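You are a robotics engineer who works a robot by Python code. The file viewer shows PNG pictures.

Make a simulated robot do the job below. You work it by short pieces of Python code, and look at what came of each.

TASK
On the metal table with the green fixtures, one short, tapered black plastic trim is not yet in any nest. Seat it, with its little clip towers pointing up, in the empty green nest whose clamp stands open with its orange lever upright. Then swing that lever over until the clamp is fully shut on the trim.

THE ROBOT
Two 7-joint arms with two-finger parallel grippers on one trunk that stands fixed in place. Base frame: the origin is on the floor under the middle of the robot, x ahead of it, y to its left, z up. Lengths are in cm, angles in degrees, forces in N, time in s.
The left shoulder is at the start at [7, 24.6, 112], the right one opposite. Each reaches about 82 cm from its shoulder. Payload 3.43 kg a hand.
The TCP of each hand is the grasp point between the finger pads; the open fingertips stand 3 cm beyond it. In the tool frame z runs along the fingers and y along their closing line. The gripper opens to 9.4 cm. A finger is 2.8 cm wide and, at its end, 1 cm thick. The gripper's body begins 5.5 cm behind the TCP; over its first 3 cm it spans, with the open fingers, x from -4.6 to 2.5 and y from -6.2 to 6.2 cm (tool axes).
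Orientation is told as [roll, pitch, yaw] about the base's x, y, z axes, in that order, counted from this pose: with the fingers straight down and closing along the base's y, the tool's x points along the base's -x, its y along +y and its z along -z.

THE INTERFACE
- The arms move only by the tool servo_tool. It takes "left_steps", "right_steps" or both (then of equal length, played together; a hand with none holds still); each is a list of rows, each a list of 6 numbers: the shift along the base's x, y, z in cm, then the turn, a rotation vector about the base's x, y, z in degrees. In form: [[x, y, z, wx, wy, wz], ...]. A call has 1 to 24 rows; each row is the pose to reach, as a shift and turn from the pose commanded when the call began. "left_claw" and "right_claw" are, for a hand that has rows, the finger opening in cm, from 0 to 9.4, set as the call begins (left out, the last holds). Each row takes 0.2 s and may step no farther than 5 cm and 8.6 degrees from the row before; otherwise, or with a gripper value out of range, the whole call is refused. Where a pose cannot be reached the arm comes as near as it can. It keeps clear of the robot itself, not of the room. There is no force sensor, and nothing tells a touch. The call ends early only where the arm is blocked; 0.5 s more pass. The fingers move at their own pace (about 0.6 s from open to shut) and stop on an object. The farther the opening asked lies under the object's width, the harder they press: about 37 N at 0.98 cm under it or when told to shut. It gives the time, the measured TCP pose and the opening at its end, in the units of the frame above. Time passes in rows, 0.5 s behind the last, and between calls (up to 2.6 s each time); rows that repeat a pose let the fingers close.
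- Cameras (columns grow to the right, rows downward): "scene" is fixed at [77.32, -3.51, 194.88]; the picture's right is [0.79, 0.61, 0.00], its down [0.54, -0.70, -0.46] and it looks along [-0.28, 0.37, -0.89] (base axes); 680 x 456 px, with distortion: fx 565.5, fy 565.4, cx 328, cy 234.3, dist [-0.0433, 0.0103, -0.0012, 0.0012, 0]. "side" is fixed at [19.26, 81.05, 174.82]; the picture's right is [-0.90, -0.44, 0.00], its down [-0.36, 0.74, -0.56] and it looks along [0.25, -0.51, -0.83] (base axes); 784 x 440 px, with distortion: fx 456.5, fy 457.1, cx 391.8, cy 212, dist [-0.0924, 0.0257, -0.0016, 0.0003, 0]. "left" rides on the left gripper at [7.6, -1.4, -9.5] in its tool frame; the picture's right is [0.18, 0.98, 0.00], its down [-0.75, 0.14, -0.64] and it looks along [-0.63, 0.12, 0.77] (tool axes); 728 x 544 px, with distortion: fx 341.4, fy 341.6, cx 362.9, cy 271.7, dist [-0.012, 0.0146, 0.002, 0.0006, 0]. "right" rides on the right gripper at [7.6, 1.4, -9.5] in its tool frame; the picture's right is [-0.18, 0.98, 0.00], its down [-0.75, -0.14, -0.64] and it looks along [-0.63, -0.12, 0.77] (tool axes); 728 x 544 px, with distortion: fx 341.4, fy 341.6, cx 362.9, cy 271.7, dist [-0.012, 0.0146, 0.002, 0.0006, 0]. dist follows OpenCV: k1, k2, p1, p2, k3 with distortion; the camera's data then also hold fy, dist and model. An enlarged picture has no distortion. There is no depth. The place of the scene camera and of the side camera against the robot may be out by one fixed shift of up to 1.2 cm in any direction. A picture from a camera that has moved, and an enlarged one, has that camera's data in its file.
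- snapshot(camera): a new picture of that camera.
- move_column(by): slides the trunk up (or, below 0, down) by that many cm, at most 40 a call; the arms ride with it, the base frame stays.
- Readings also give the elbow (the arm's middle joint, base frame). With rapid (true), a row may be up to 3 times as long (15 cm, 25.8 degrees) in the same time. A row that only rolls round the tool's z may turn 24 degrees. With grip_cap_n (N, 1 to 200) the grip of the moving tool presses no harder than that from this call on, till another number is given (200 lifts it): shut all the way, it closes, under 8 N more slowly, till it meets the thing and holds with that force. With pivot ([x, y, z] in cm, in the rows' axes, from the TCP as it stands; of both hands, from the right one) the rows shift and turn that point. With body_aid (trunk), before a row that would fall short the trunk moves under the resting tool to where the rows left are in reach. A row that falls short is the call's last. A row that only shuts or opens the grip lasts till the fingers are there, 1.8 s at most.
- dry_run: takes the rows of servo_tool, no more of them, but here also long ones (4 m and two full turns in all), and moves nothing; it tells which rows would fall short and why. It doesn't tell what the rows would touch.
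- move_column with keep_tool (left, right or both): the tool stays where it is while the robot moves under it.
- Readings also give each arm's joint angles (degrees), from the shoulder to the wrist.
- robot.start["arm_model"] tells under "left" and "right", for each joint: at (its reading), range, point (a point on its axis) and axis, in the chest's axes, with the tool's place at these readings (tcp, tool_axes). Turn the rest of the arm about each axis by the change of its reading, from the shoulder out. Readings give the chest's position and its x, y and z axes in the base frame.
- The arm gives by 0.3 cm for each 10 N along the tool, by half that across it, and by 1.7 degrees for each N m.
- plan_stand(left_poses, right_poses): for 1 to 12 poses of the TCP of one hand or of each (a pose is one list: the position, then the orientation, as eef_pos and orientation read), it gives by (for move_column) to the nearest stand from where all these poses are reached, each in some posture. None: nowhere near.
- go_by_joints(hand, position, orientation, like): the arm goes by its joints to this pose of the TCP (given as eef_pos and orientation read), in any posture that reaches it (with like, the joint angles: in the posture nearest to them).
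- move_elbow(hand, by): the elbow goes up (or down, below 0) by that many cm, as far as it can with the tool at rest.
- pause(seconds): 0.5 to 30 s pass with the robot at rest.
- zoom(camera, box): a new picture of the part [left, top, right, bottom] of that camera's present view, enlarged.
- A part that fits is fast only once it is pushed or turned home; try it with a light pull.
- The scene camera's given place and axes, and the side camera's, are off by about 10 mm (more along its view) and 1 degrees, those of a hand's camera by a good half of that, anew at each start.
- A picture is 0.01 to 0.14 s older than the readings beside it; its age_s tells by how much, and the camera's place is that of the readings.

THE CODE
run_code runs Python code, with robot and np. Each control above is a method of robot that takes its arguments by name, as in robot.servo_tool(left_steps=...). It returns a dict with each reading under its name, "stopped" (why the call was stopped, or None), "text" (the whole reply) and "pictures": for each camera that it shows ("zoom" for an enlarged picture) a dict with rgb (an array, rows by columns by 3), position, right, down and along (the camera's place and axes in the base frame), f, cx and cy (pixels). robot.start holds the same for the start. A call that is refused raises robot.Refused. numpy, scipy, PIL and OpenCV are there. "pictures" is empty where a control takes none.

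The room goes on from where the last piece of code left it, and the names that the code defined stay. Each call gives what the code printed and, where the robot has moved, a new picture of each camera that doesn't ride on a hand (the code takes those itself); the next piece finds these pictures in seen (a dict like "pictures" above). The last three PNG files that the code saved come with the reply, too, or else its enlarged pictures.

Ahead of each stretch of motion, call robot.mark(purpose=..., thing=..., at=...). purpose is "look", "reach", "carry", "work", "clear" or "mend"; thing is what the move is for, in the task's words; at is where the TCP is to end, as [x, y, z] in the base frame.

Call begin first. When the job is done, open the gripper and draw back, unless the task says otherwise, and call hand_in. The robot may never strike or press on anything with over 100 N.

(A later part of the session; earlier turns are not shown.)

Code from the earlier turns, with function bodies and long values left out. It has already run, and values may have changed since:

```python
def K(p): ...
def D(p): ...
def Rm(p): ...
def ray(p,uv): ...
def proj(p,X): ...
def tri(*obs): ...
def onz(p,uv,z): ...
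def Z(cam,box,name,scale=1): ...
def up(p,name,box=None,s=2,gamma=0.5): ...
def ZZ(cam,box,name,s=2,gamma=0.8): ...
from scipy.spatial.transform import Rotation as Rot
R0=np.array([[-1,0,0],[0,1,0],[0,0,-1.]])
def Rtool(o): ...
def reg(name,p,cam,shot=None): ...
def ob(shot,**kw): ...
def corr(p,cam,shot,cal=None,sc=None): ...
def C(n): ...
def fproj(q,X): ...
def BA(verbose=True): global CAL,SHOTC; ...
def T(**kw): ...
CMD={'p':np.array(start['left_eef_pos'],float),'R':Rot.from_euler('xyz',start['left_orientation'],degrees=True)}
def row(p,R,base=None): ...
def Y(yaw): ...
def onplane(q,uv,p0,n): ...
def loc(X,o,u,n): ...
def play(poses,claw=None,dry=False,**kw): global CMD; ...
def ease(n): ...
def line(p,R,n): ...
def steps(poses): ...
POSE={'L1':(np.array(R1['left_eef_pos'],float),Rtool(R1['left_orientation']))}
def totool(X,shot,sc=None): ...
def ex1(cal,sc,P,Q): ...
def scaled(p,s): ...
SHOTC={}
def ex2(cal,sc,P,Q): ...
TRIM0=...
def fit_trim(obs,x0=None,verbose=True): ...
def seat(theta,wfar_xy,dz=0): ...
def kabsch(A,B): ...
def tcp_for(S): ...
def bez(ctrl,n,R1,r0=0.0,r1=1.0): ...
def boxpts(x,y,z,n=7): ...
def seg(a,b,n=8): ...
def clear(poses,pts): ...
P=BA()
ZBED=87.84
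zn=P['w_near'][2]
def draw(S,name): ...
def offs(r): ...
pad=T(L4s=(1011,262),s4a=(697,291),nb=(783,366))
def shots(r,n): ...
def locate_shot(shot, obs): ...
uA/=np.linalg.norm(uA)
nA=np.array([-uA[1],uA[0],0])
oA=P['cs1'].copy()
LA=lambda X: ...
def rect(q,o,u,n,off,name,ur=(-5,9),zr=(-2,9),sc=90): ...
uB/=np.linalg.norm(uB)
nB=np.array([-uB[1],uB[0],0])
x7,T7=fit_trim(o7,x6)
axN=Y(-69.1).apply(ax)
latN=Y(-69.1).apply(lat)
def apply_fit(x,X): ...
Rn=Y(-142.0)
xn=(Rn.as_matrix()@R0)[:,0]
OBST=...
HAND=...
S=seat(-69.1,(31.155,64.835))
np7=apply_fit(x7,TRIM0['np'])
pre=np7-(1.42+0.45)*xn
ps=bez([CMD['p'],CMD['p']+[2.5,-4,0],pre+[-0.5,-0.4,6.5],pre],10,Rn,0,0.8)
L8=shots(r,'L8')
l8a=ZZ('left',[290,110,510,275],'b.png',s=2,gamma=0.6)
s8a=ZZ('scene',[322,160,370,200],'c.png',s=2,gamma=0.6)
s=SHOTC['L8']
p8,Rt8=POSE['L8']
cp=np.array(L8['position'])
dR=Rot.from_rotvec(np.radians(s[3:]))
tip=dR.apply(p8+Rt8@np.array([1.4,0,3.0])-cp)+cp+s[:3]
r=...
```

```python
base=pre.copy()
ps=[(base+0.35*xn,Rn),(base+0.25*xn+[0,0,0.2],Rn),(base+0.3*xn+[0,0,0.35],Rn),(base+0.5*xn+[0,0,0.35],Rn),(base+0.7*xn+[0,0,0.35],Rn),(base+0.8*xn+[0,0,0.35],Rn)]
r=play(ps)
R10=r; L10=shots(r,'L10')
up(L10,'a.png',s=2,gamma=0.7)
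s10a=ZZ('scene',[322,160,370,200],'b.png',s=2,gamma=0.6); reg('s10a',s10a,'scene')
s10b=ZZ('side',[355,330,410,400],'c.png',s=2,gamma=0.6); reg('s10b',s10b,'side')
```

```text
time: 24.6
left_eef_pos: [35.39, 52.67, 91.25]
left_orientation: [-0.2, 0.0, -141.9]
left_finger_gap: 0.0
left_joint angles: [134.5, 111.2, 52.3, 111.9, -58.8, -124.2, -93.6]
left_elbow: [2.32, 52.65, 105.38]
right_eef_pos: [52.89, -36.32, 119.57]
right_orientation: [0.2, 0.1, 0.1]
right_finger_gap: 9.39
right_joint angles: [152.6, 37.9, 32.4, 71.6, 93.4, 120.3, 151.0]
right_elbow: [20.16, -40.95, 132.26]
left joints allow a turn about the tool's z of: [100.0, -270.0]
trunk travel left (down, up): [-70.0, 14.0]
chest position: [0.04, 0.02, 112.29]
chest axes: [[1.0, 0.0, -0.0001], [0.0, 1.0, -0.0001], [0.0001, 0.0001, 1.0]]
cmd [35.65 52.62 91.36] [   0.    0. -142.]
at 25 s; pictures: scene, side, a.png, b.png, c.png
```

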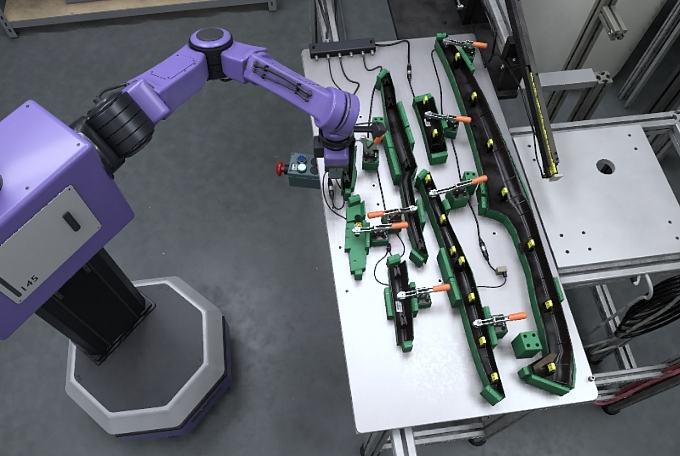

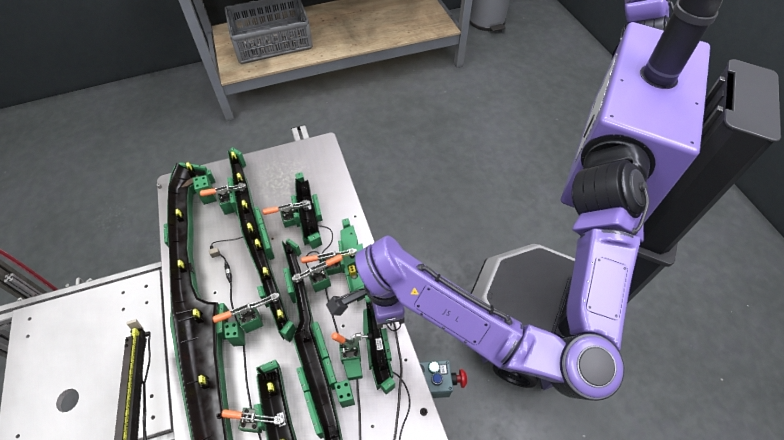

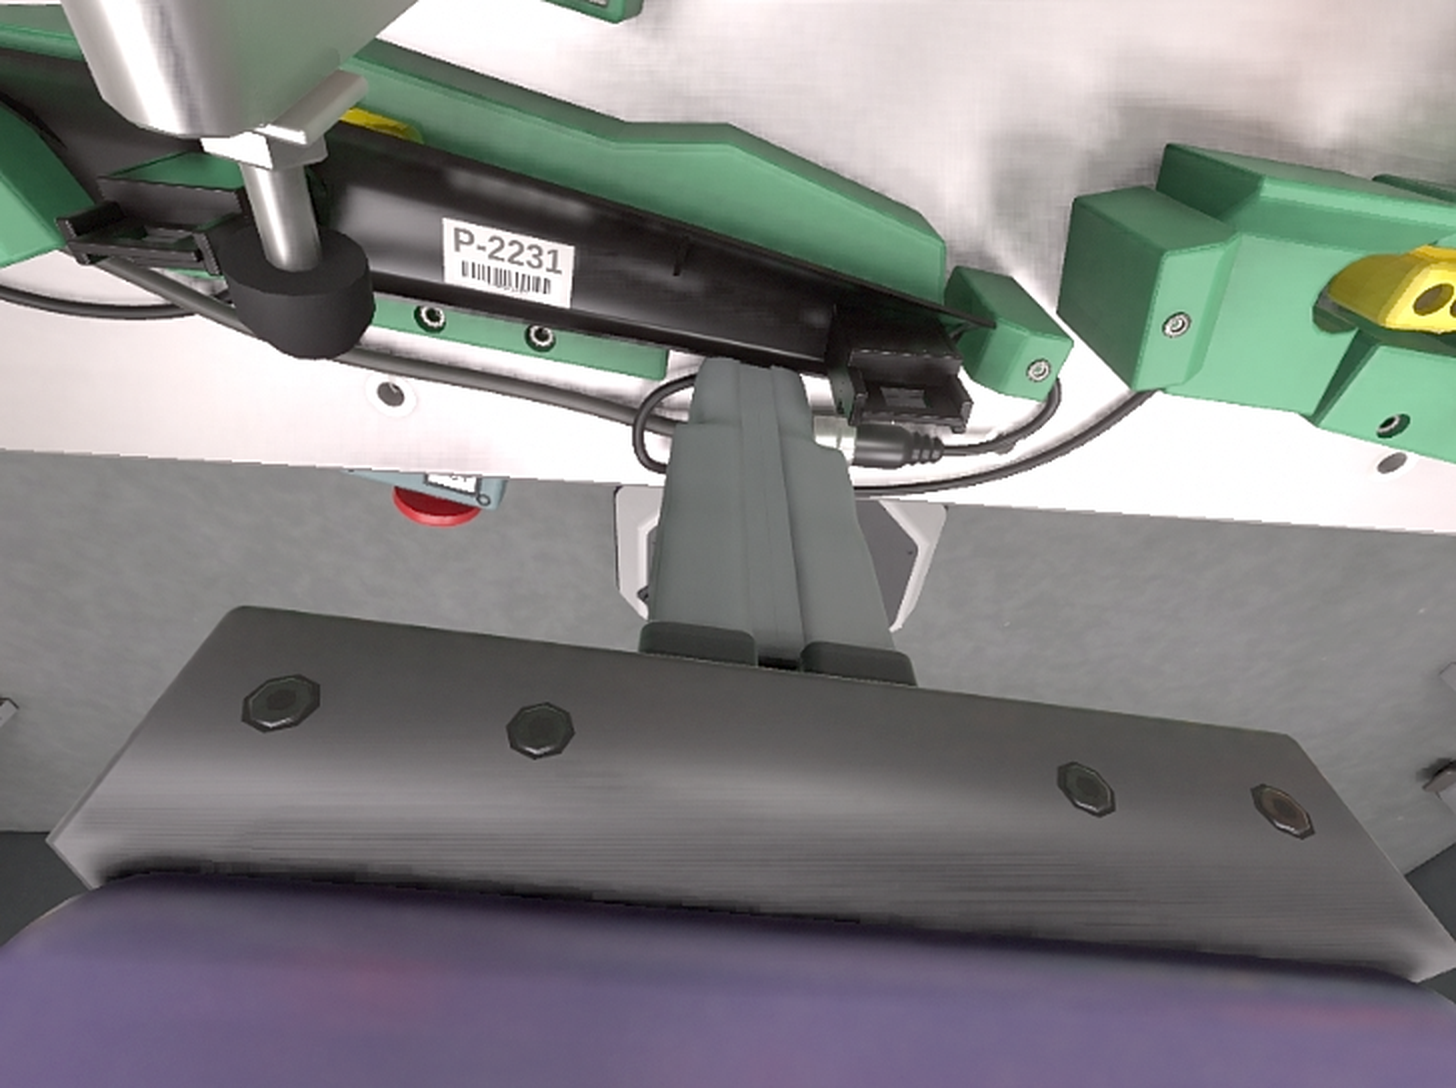

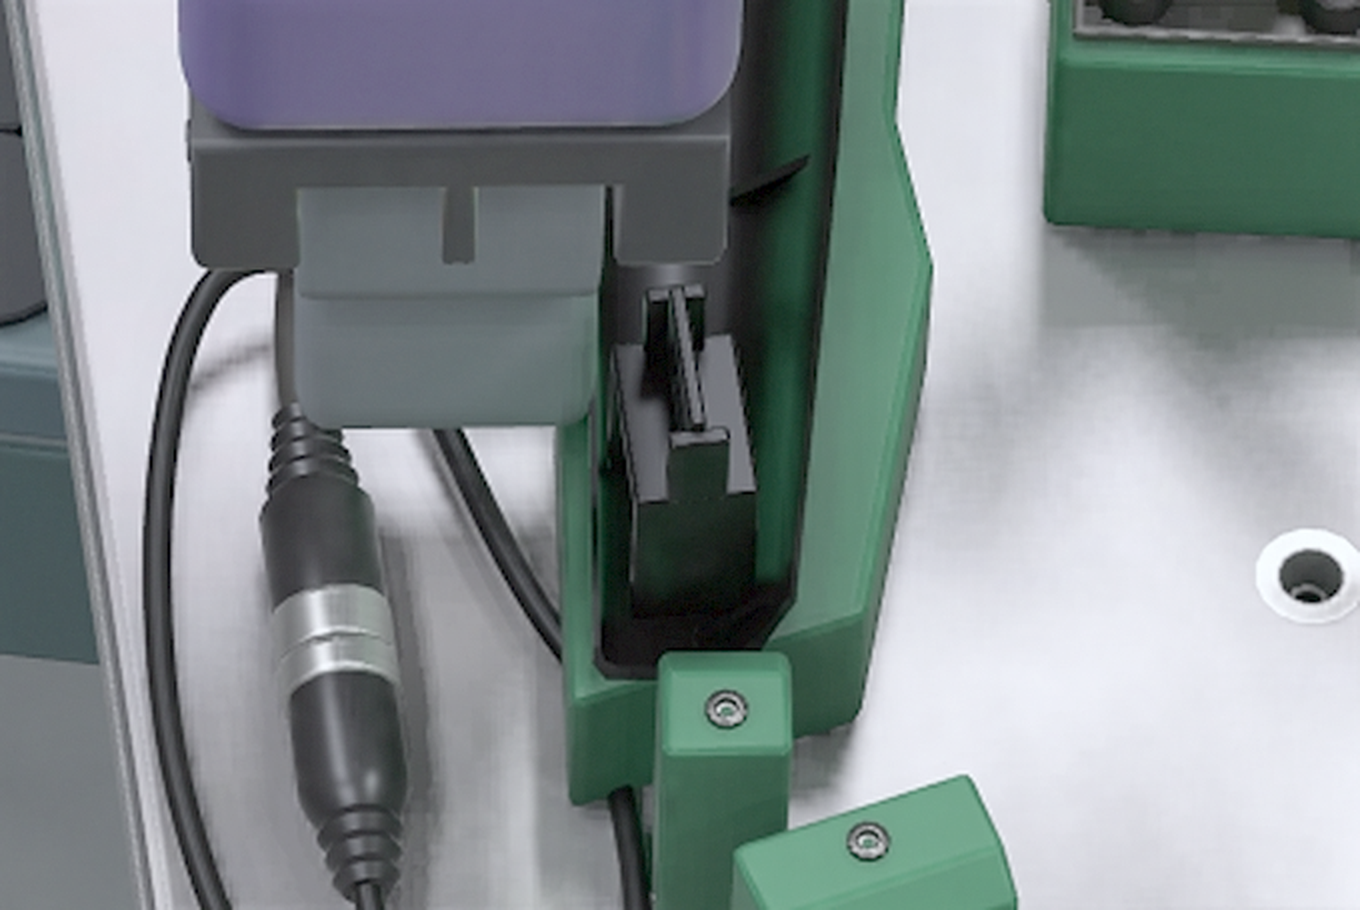

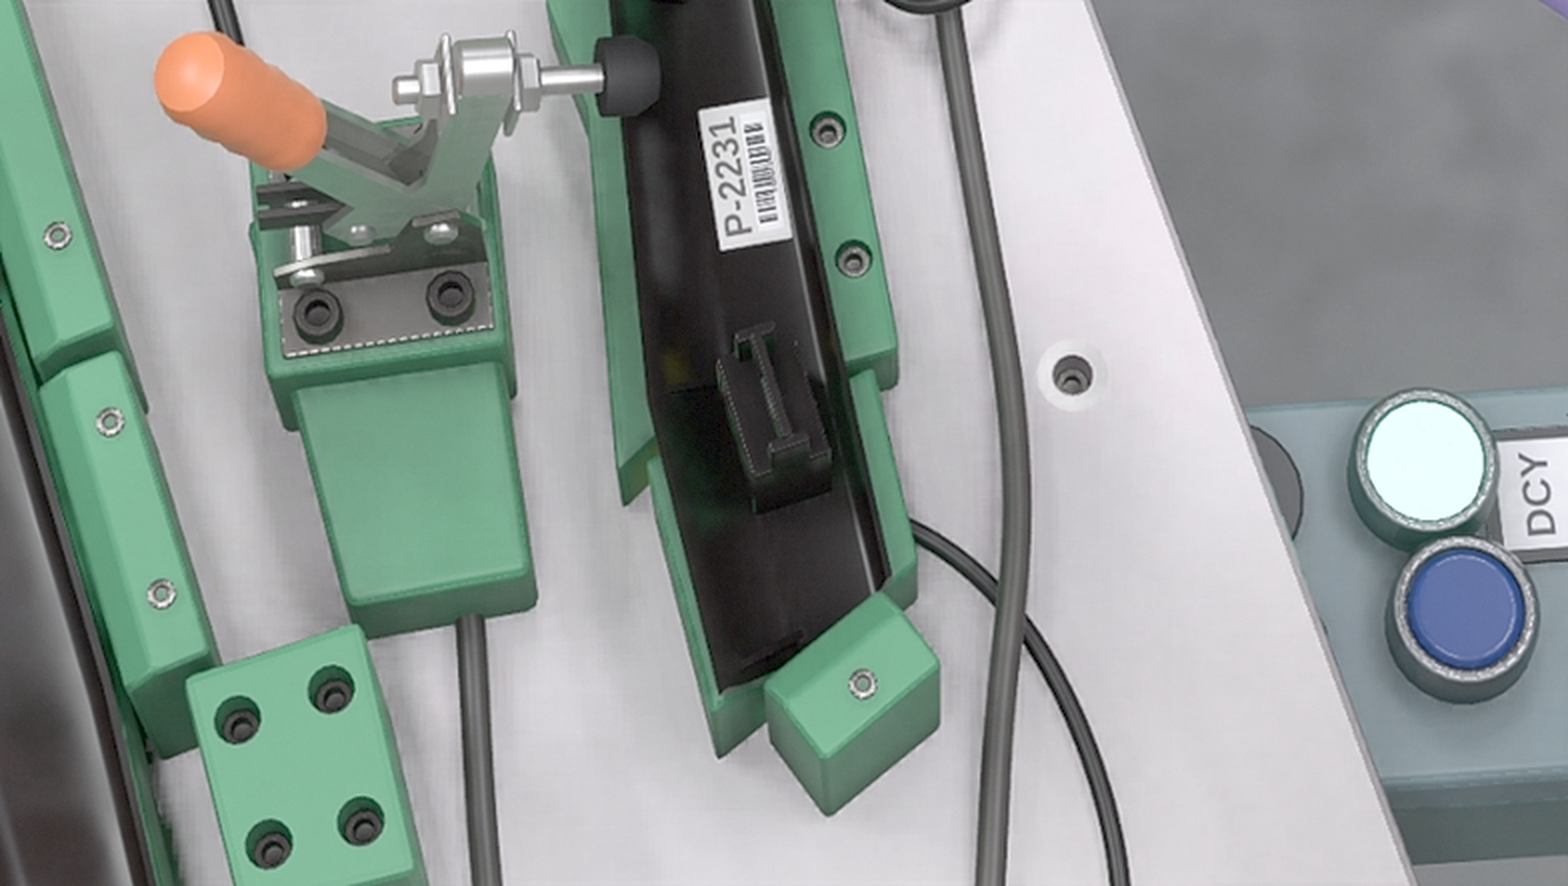

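```python
locate_shot('L10',[('L10s',dict(stop_small=(1039,370),stopB_big=(1176,324),narrowR=(944,242),hole3=(390,394),hole4=(1391,462),s2=(541,337),s3=(430,317)))])
o10=[('L10s',dict(lab1=(443,218),lab2=(574,246),lab3=(570,308),lab4=(444,281),n_far=(995,325),dn1=(850,349),dn2=(962,365))),
('s10a',dict(dn1=(731,336),dn2=(754,490))),
('s10b',dict(lab1=(721,251),lab2=(698,108),lab3=(768,98),lab4=(793,239),w_far=(721,692)))]
x10,T10=fit_trim(o10,x7)
for k in ['w_far','bend','n_far','n_near','w_near','lab1','tc','dn1']: d=T10[k]-S[k]; print(k,T10[k],'along,lat,z',np.array([d@axN,d@latN,d[2]]))
draw(T10,'a.png')
# lever path
Cp=np.array([1.25,1.37]); TIPZ=3.2; TIPX=1.4
def lever_tcp(phi,s=5.9,off=1.18):
    f=np.radians(phi); c=Cp+s*np.array([np.cos(f),np.sin(f)])+off*np.array([-np.sin(f),np.cos(f)])
    return oA+1.14*nA+(c[0]-TIPX)*uA+np.array([0,0,c[1]+TIPZ])
Rl=Y(-144.5)
for ph in (69.7,50,30,6.5): print(ph,lever_tcp(ph),LA(lever_tcp(ph)))
```

```text
before [0.15 0.07 0.19 0.08 0.16 0.08 0.24 0.06 0.19 0.05 0.18 0.04 0.23 0.04]
shot [ 0.06 -0.15 -0.02 -0.02 -0.09  0.03] after [-0.    0.01  0.02  0.01 -0.01  0.01  0.01  0.01 -0.   -0.01 -0.02 -0.01
  0.01 -0.02]
fit [-35.3   41.68   2.19   1.1   -0.05 -69.53] rms 0.02618580803298741
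   dn2 (962, 365) [-0.02 -0.11]
w_far [31.2  64.95 89.48] along,lat,z [-0.05  0.11  0.18]
bend [34.09 61.7  89.33] along,lat,z [-0.05  0.08  0.16]
n_far [40.51 51.71 89.35] along,lat,z [-0.07 -0.    0.09]
n_near [38.99 50.58 88.59] along,lat,z [-0.08  0.01  0.06]
w_near [29.89 62.28 88.66] along,lat,z [-0.07  0.12  0.12]
lab1 [34.36 58.91 88.16] along,lat,z [-0.06  0.09  0.12]
tc [32.4  61.41 91.78] along,lat,z [-0.05  0.05  0.14]
dn1 [38.52 53.31 90.19] along,lat,z [-0.07  0.    0.09]
69.7 [38.81 61.04 99.8 ] [ 0.79  1.14 10.51]
50 [40.41 62.15 99.13] [2.74 1.14 9.85]
30 [41.74 63.09 97.82] [4.37 1.14 8.54]
6.5 [42.73 63.79 95.69] [5.58 1.14 6.41]
at 25 s; pictures: a.png
```

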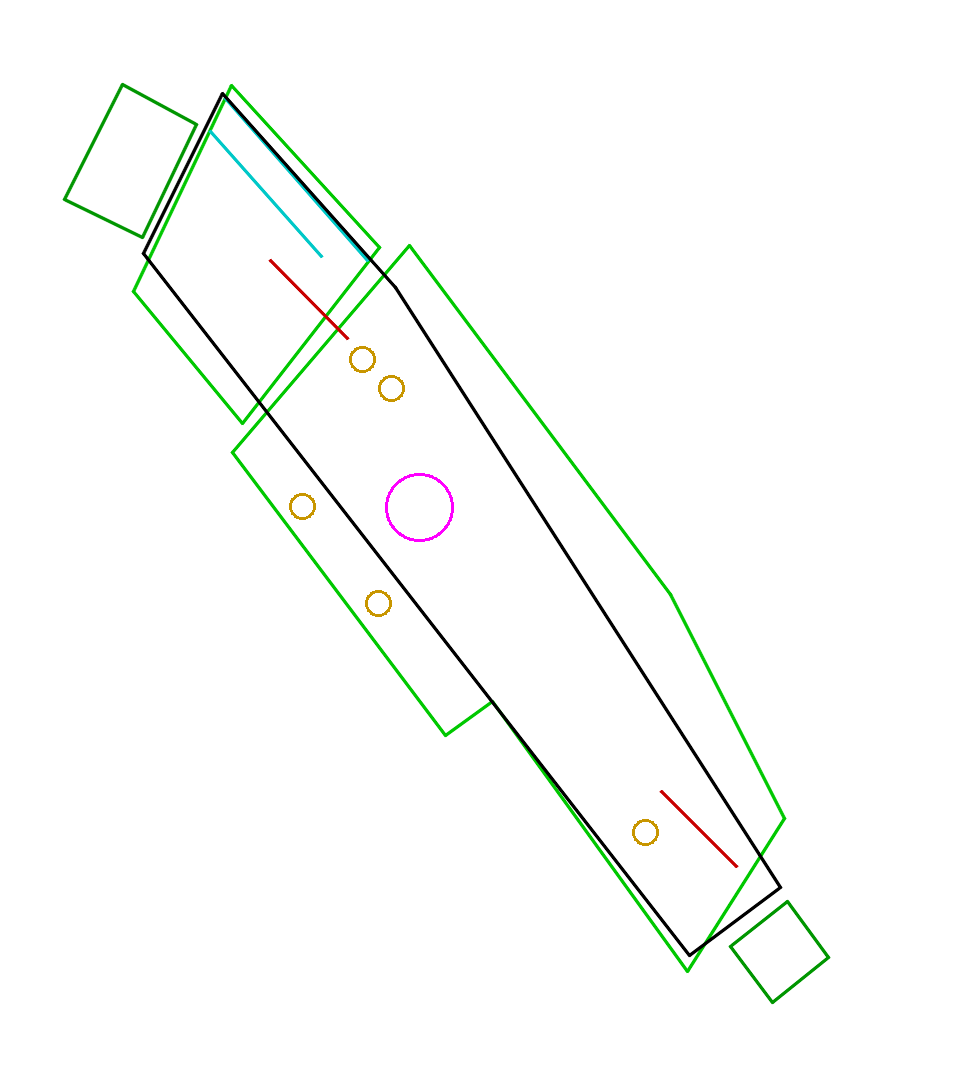

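```python
prel=lever_tcp(69.7)-0.55*uA+np.array([0,0,0.15])
p0=CMD['p']
ps=bez([p0,p0-1.8*xn+[0,0,1.0],p0-1.5*xn+[0,0,11],prel-2.5*uA-3*nA+[0,0,1.8],prel],11,Rl,0.2,0.9)
OBST=np.vstack([seg(pad[0],pad[0]+3.7*uA+[0,0,0.7]),seg(oA+1.15*nA+[0,0,1.4],oA+1.15*nA-1.06*uA+[0,0,6.4]),seg(oA+1.15*nA+0.7*uA+[0,0,1.6],P['lever']),seg(T10['tn1'],T10['tn2']),seg(T10['dn1'],T10['dn2'])])
HAND=np.vstack([boxpts((-4.6,2.5),(-6.2,6.2),(-12,-5.5)),boxpts((5.5,11),(-3.8,1),(-13,-7.8),4),boxpts((-1.4,1.4),(-1.6,1.6),(-5.5,0.3),5),boxpts((-1.4,1.4),(-1.05,1.05),(0.3,3.3),7)])
for (p,R),a in zip(ps,clear(ps,HAND)): print(p,(p-p0)@xn,a)
arc=[(lever_tcp(ph),Rl) for ph in np.linspace(69.7,0,10)]
txt=play(ps+arc,dry=True); print(steps(ps),txt)
if 'every row' in txt and min(a[0] for a in clear(ps,HAND))>0.7:
    robot.mark(purpose='reach',thing='orange lever',at=[float(v) for v in prel])
    r=play(ps)
    R11=r; L11=shots(r,'L11')
    up(L11,'a.png',s=2,gamma=0.7)
    s11a=ZZ('scene',[325,110,410,200],'b.png',s=2,gamma=0.6); reg('s11a',s11a,'scene')
    s11b=ZZ('side',[310,300,410,400],'c.png',s=2,gamma=0.6); reg('s11b',s11b,'side')
```

```text
[35.45 52.47 91.58] -0.25014499393976997 (1.3, 88.3)
[35.13 52.23 92.46] -0.6541116772523331 (1.7, 89.2)
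[34.94 52.15 93.99] -0.8503104987887429 (1.9, 90.7)
[34.99 52.38 95.95] -0.6675378123553869 (2.1, 92.7)
[35.36 53.09 98.06] 0.05810520967705425 (3.5, 94.8)
[36.09 54.42 99.84] 1.4493363947001747 (3.6, 96.5)
[ 37.    56.25 100.75] 3.294672379441994 (2.7, 97.5)
[ 37.74  58.08 100.79] 5.005148732994237 (2.0, 97.5)
[ 38.16  59.52 100.43] 6.2246323867421385 (1.4, 97.1)
[ 38.33  60.41 100.08] 6.907229453846065 (1.1, 96.8)
[38.36 60.72 99.95] 7.1200293266428005 (1.0, 96.6)
(np.float64(2.339286538231527), np.float64(0.5082672795474475)) every row is in reach
time: 27.1
left_eef_pos: [38.38, 60.66, 100.13]
left_orientation: [0.2, 0.0, -144.2]
left_finger_gap: 0.0
left_joint angles: [133.2, 98.5, 63.1, 90.4, -45.8, -134.4, -101.6]
left_elbow: [6.7, 54.0, 109.88]
right_eef_pos: [52.9, -36.32, 119.57]
right_orientation: [0.2, 0.1, 0.1]
right_finger_gap: 9.39
right_joint angles: [152.6, 37.9, 32.4, 71.6, 93.4, 120.3, 151.0]
right_elbow: [20.16, -40.95, 132.26]
left joints allow a turn about the tool's z of: [70.0, -270.0]
trunk travel left (down, up): [-70.0, 14.0]
chest position: [0.05, 0.02, 112.29]
chest axes: [[1.0, 0.0, -0.0002], [0.0, 1.0, -0.0001], [0.0002, 0.0001, 1.0]]
cmd [38.36 60.72 99.95] [   0.     0.  -144.5]
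at 27 s; pictures: scene, side, a.png, b.png, c.png
```

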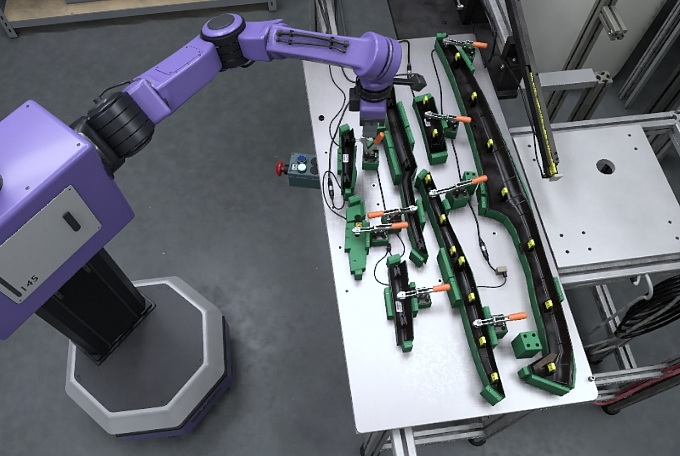

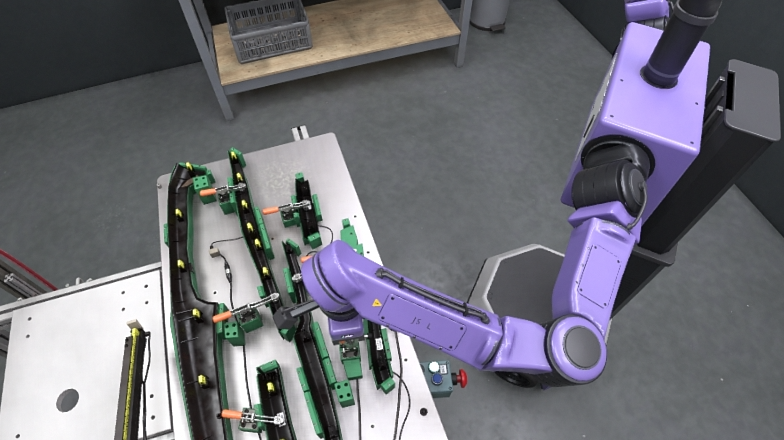

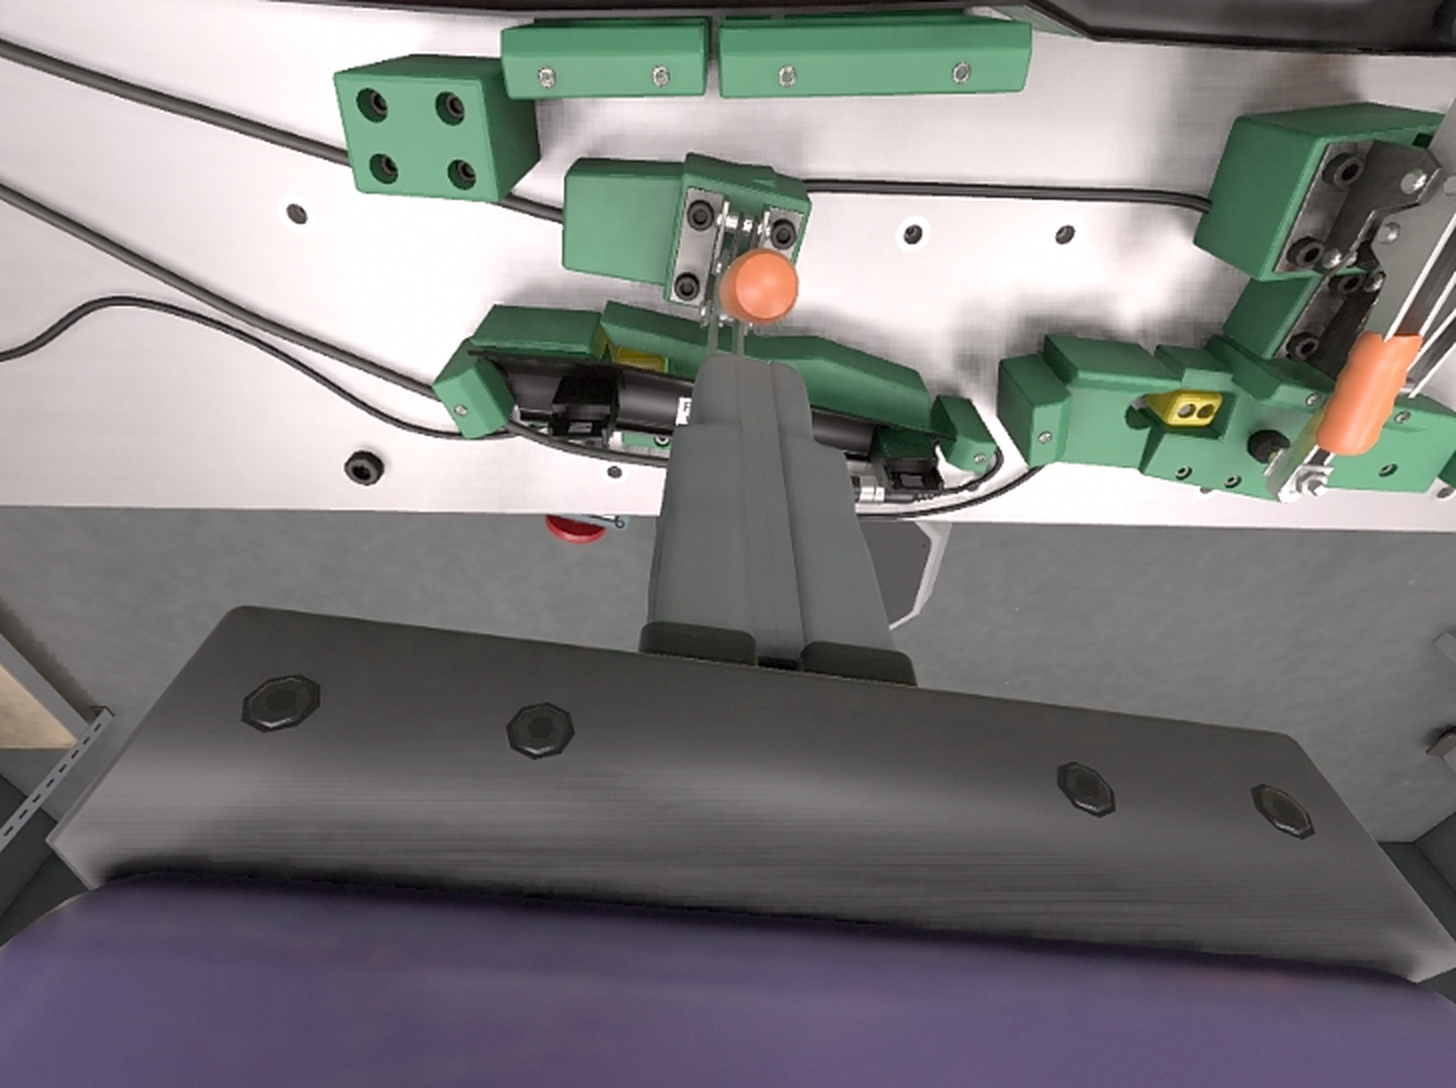

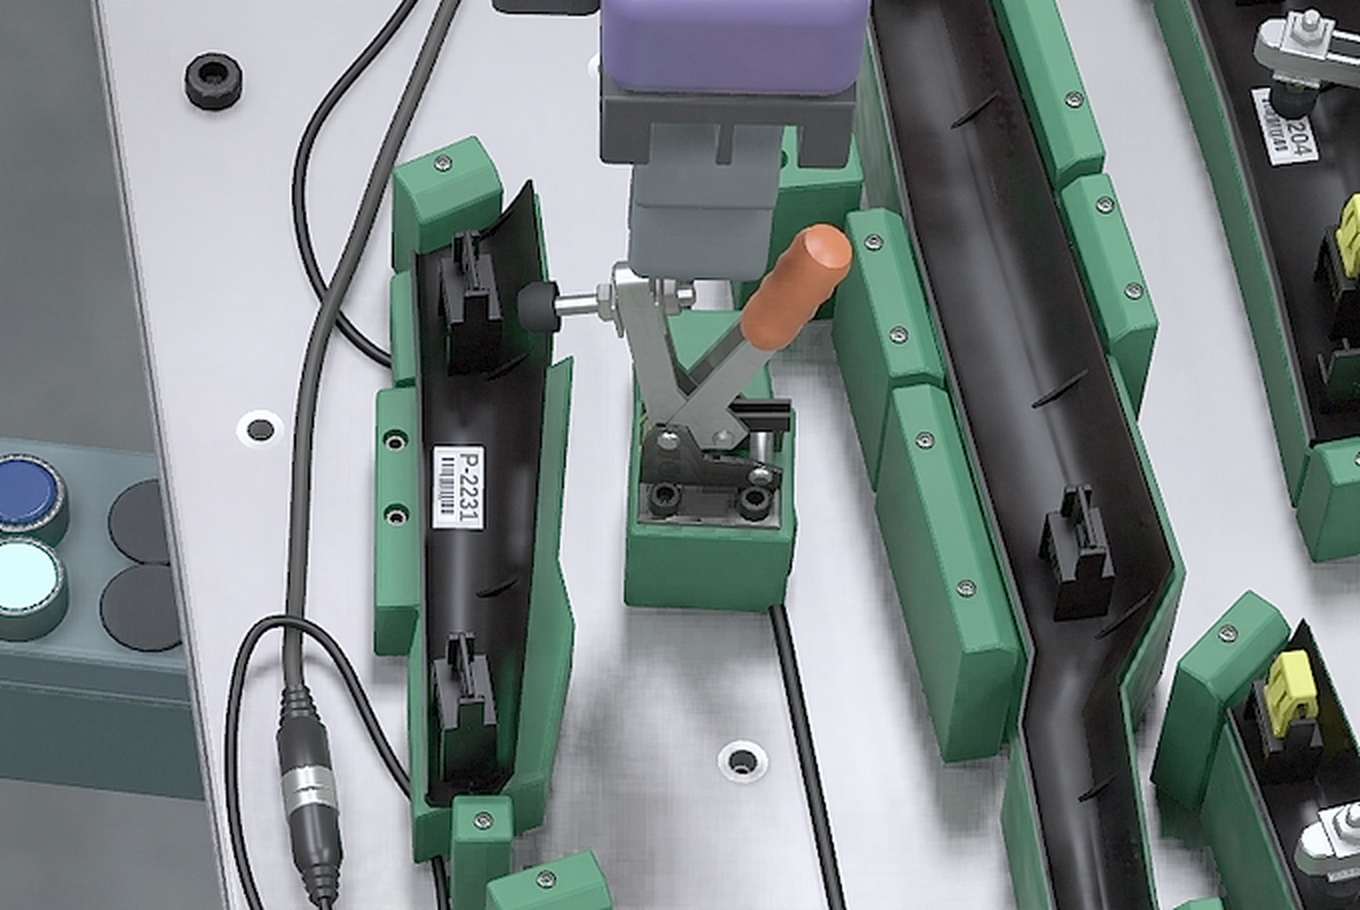

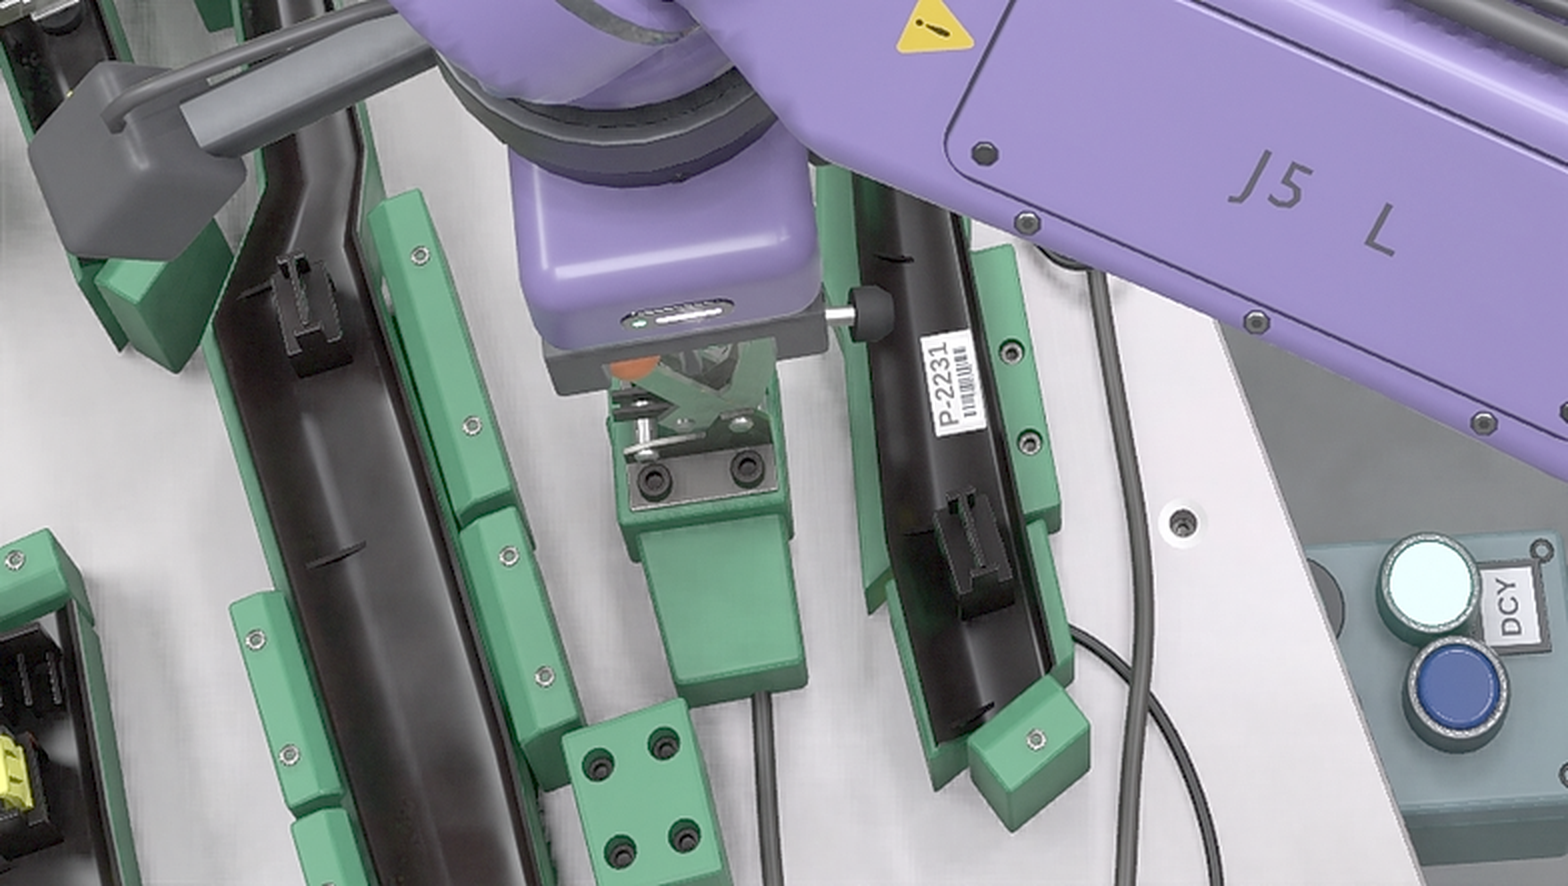

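```python
TIPZ=2.9
ph=69.7+(4.5-69.7)*np.r_[0.0,0.06,0.15,0.26,0.38,0.5,0.62,0.73,0.83,0.91,0.965,1.0]
arc=[(lever_tcp(a,s=5.9-0.15*min(1,(69.7-a)/25)),Rl) for a in ph]
for p,_ in arc: print(p,LA(p))
print(steps(arc))
robot.mark(purpose='work',thing='orange lever',at=[float(v) for v in arc[-1][0]])
r=play(arc)
R12=r; L12=shots(r,'L12')
up(L12,'a.png',s=2,gamma=0.7)
s12a=ZZ('scene',[335,125,410,185],'b.png',s=2,gamma=0.6); reg('s12a',s12a,'scene')
s12b=ZZ('side',[310,300,410,400],'c.png',s=2,gamma=0.6); reg('s12b',s12b,'side')
```

```text
[38.81 61.04 99.5 ] [ 0.79  1.14 10.21]
[39.13 61.26 99.4 ] [ 1.18  1.14 10.11]
[39.6  61.59 99.2 ] [1.76 1.14 9.92]
[40.14 61.97 98.88] [2.42 1.14 9.6 ]
[40.69 62.36 98.45] [3.09 1.14 9.17]
[41.21 62.72 97.96] [3.72 1.14 8.68]
[41.67 63.04 97.39] [4.29 1.14 8.11]
[42.04 63.3  96.81] [4.73 1.14 7.53]
[42.31 63.49 96.23] [5.07 1.14 6.95]
[42.5  63.62 95.75] [5.29 1.14 6.47]
[42.6 63.7 95.4] [5.42 1.14 6.12]
[42.66 63.73 95.18] [5.49 1.14 5.9 ]
(np.float64(0.8009293753932809), np.float64(0.0))
time: 29.7
left_eef_pos: [42.5, 63.67, 95.67]
left_orientation: [0.1, 0.3, -144.2]
left_finger_gap: 0.0
left_joint angles: [128.7, 88.5, 53.9, 76.0, -52.5, -113.0, -119.9]
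left_elbow: [10.4, 53.78, 113.12]
right_eef_pos: [52.7, -36.52, 119.68]
right_orientation: [0.3, 0.0, 0.1]
right_finger_gap: 9.39
right_joint angles: [152.6, 38.0, 32.4, 71.7, 93.4, 120.3, 151.0]
right_elbow: [20.16, -40.95, 132.26]
left joints allow a turn about the tool's z of: [50.0, -290.0]
trunk travel left (down, up): [-70.0, 14.0]
chest position: [-0.1, -0.25, 112.3]
chest axes: [[1.0, 0.0002, 0.0015], [-0.0002, 1.0, 0.0019], [-0.0015, -0.0019, 1.0]]
cmd [42.66 63.73 95.18] [   0.     0.  -144.5]
at 30 s; pictures: scene, side, a.png, b.png, c.png
```

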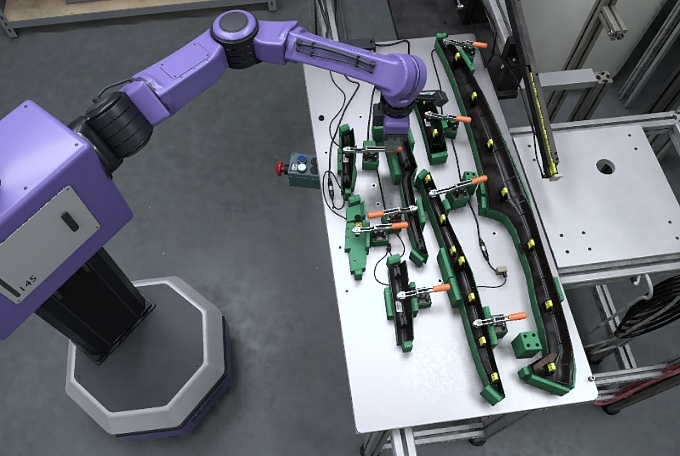

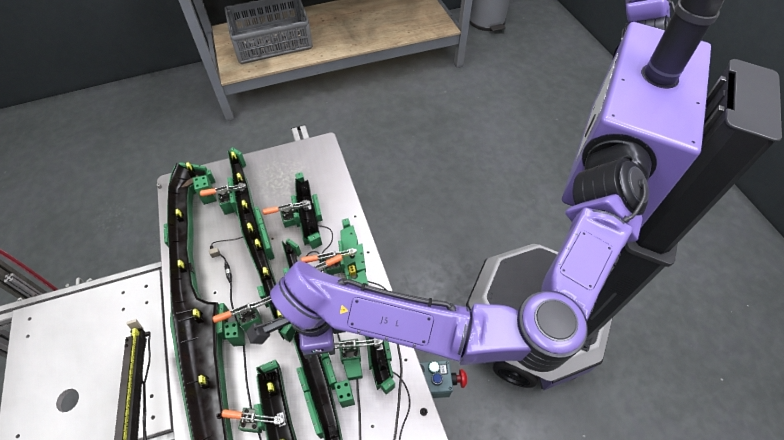

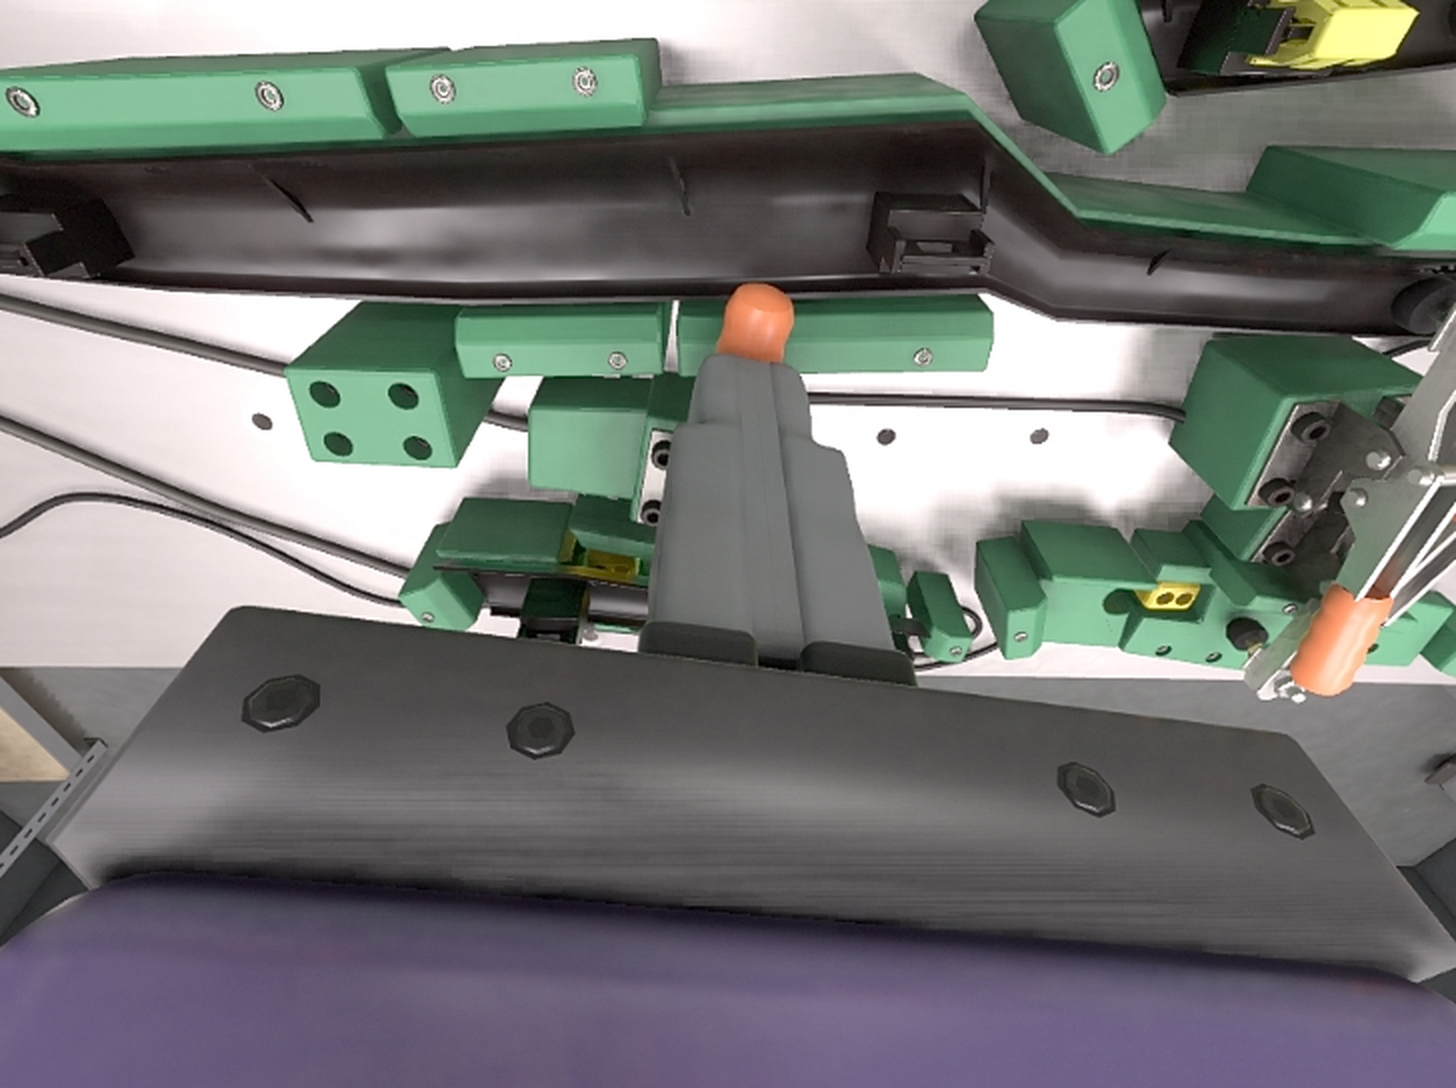

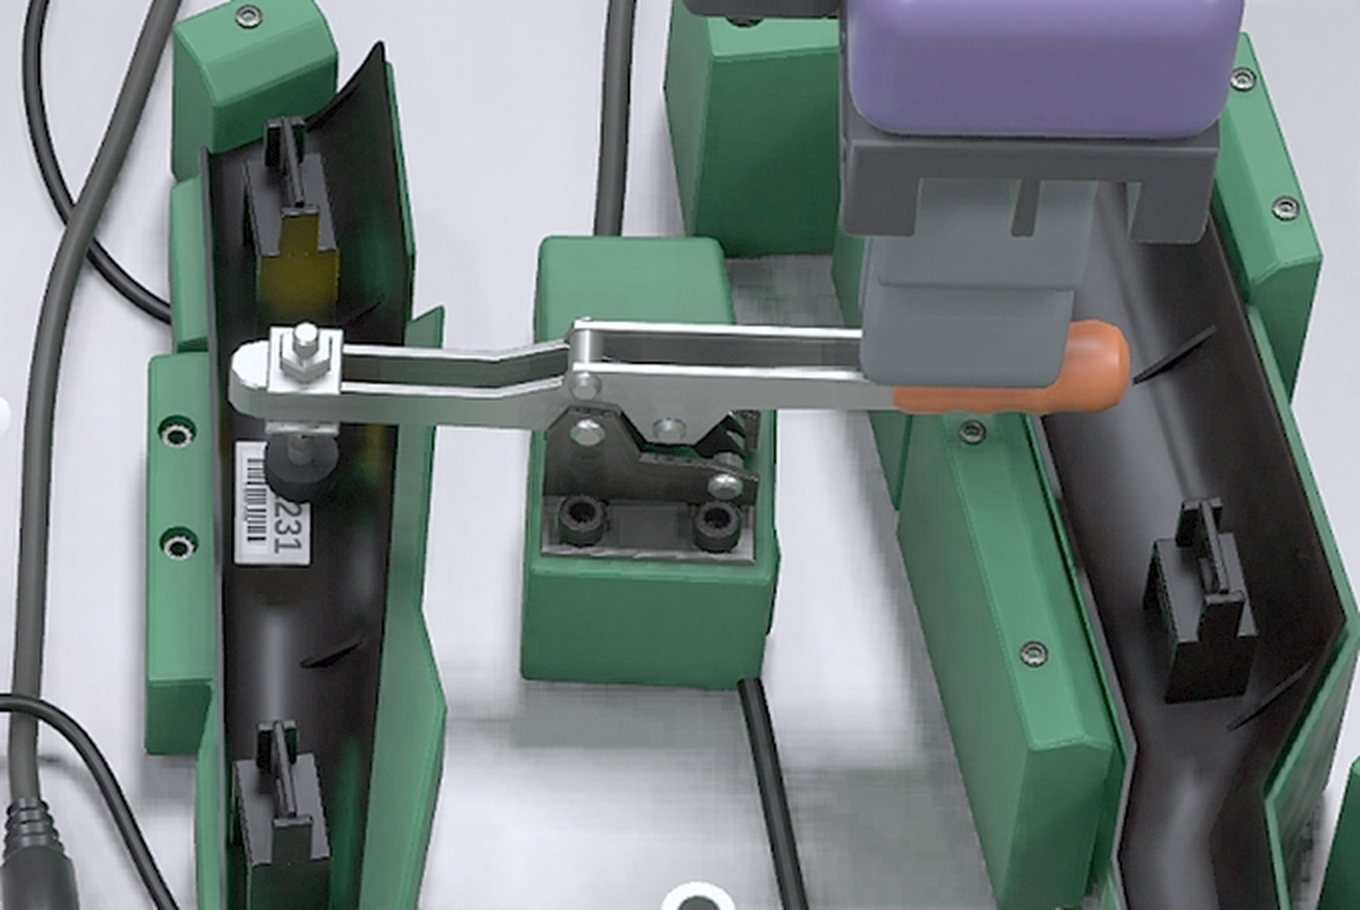

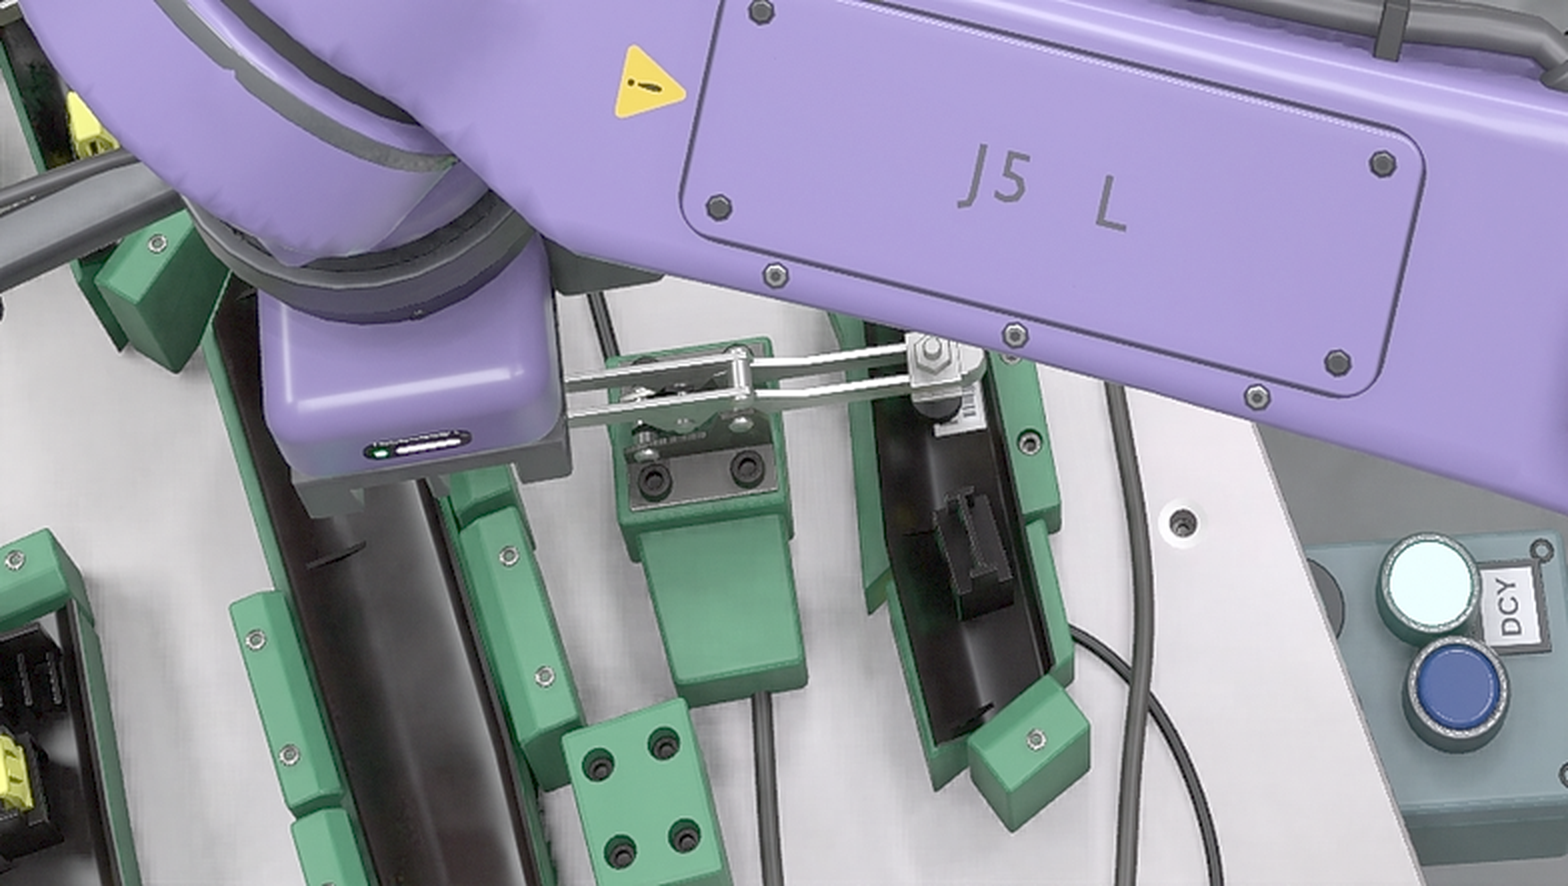

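```python
rect(C('s12a'),oA,uA,nA,0.75,'a.png',ur=(-5,9),zr=(-2,6),sc=100)
rect(C('ca'),P['Bcs1'],uB,nB,0.75,'b.png',ur=(-5,9),zr=(-2,6),sc=100)
def slope(q,o,u,n,a,b,off=0.75):
    A=loc(onplane(q,a,o+off*n,n),o,u,n);B=loc(onplane(q,b,o+off*n,n),o,u,n); return A,B,np.degrees(np.arctan2(B[2]-A[2],B[0]-A[0]))
print('A lever',slope(C('s12a'),oA,uA,nA,(600,367),(860,375)))
print('B lever',slope(C('ca'),P['Bcs1'],uB,nB,(580,506),(820,490)))
print('A arm',slope(C('s12a'),oA,uA,nA,(345,388),(495,394)))
print('B arm',slope(C('ca'),P['Bcs1'],uB,nB,(345,545),(465,537)))
print('A spindle top',LA(T(s12a=(305,333),s12b=(932,346))[0]),'B',loc(P['Bspin'],P['Bcs1'],uB,nB))
print('A lever end',LA(T(s12a=(1124,362),L12s=(760,293))[0]))
```

```text
A lever (array([0.16, 0.75, 2.7 ]), array([3.96, 0.75, 2.71]), np.float64(0.17820142610615972))
B lever (array([0.09, 0.75, 2.66]), array([3.35, 0.75, 2.77]), np.float64(2.0027550726547485))
A arm (array([-3.54,  0.75,  1.98]), array([-1.34,  0.75,  1.95]), np.float64(-0.7008826319769034))
B arm (array([-3.07,  0.75,  1.87]), array([-1.43,  0.75,  1.92]), np.float64(2.006611203257066))
A spindle top [-4.17  1.23  2.64] B [-3.69  1.18  2.48]
A lever end [7.71 1.31 2.6 ]
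at 30 s; pictures: a.png, b.png
```

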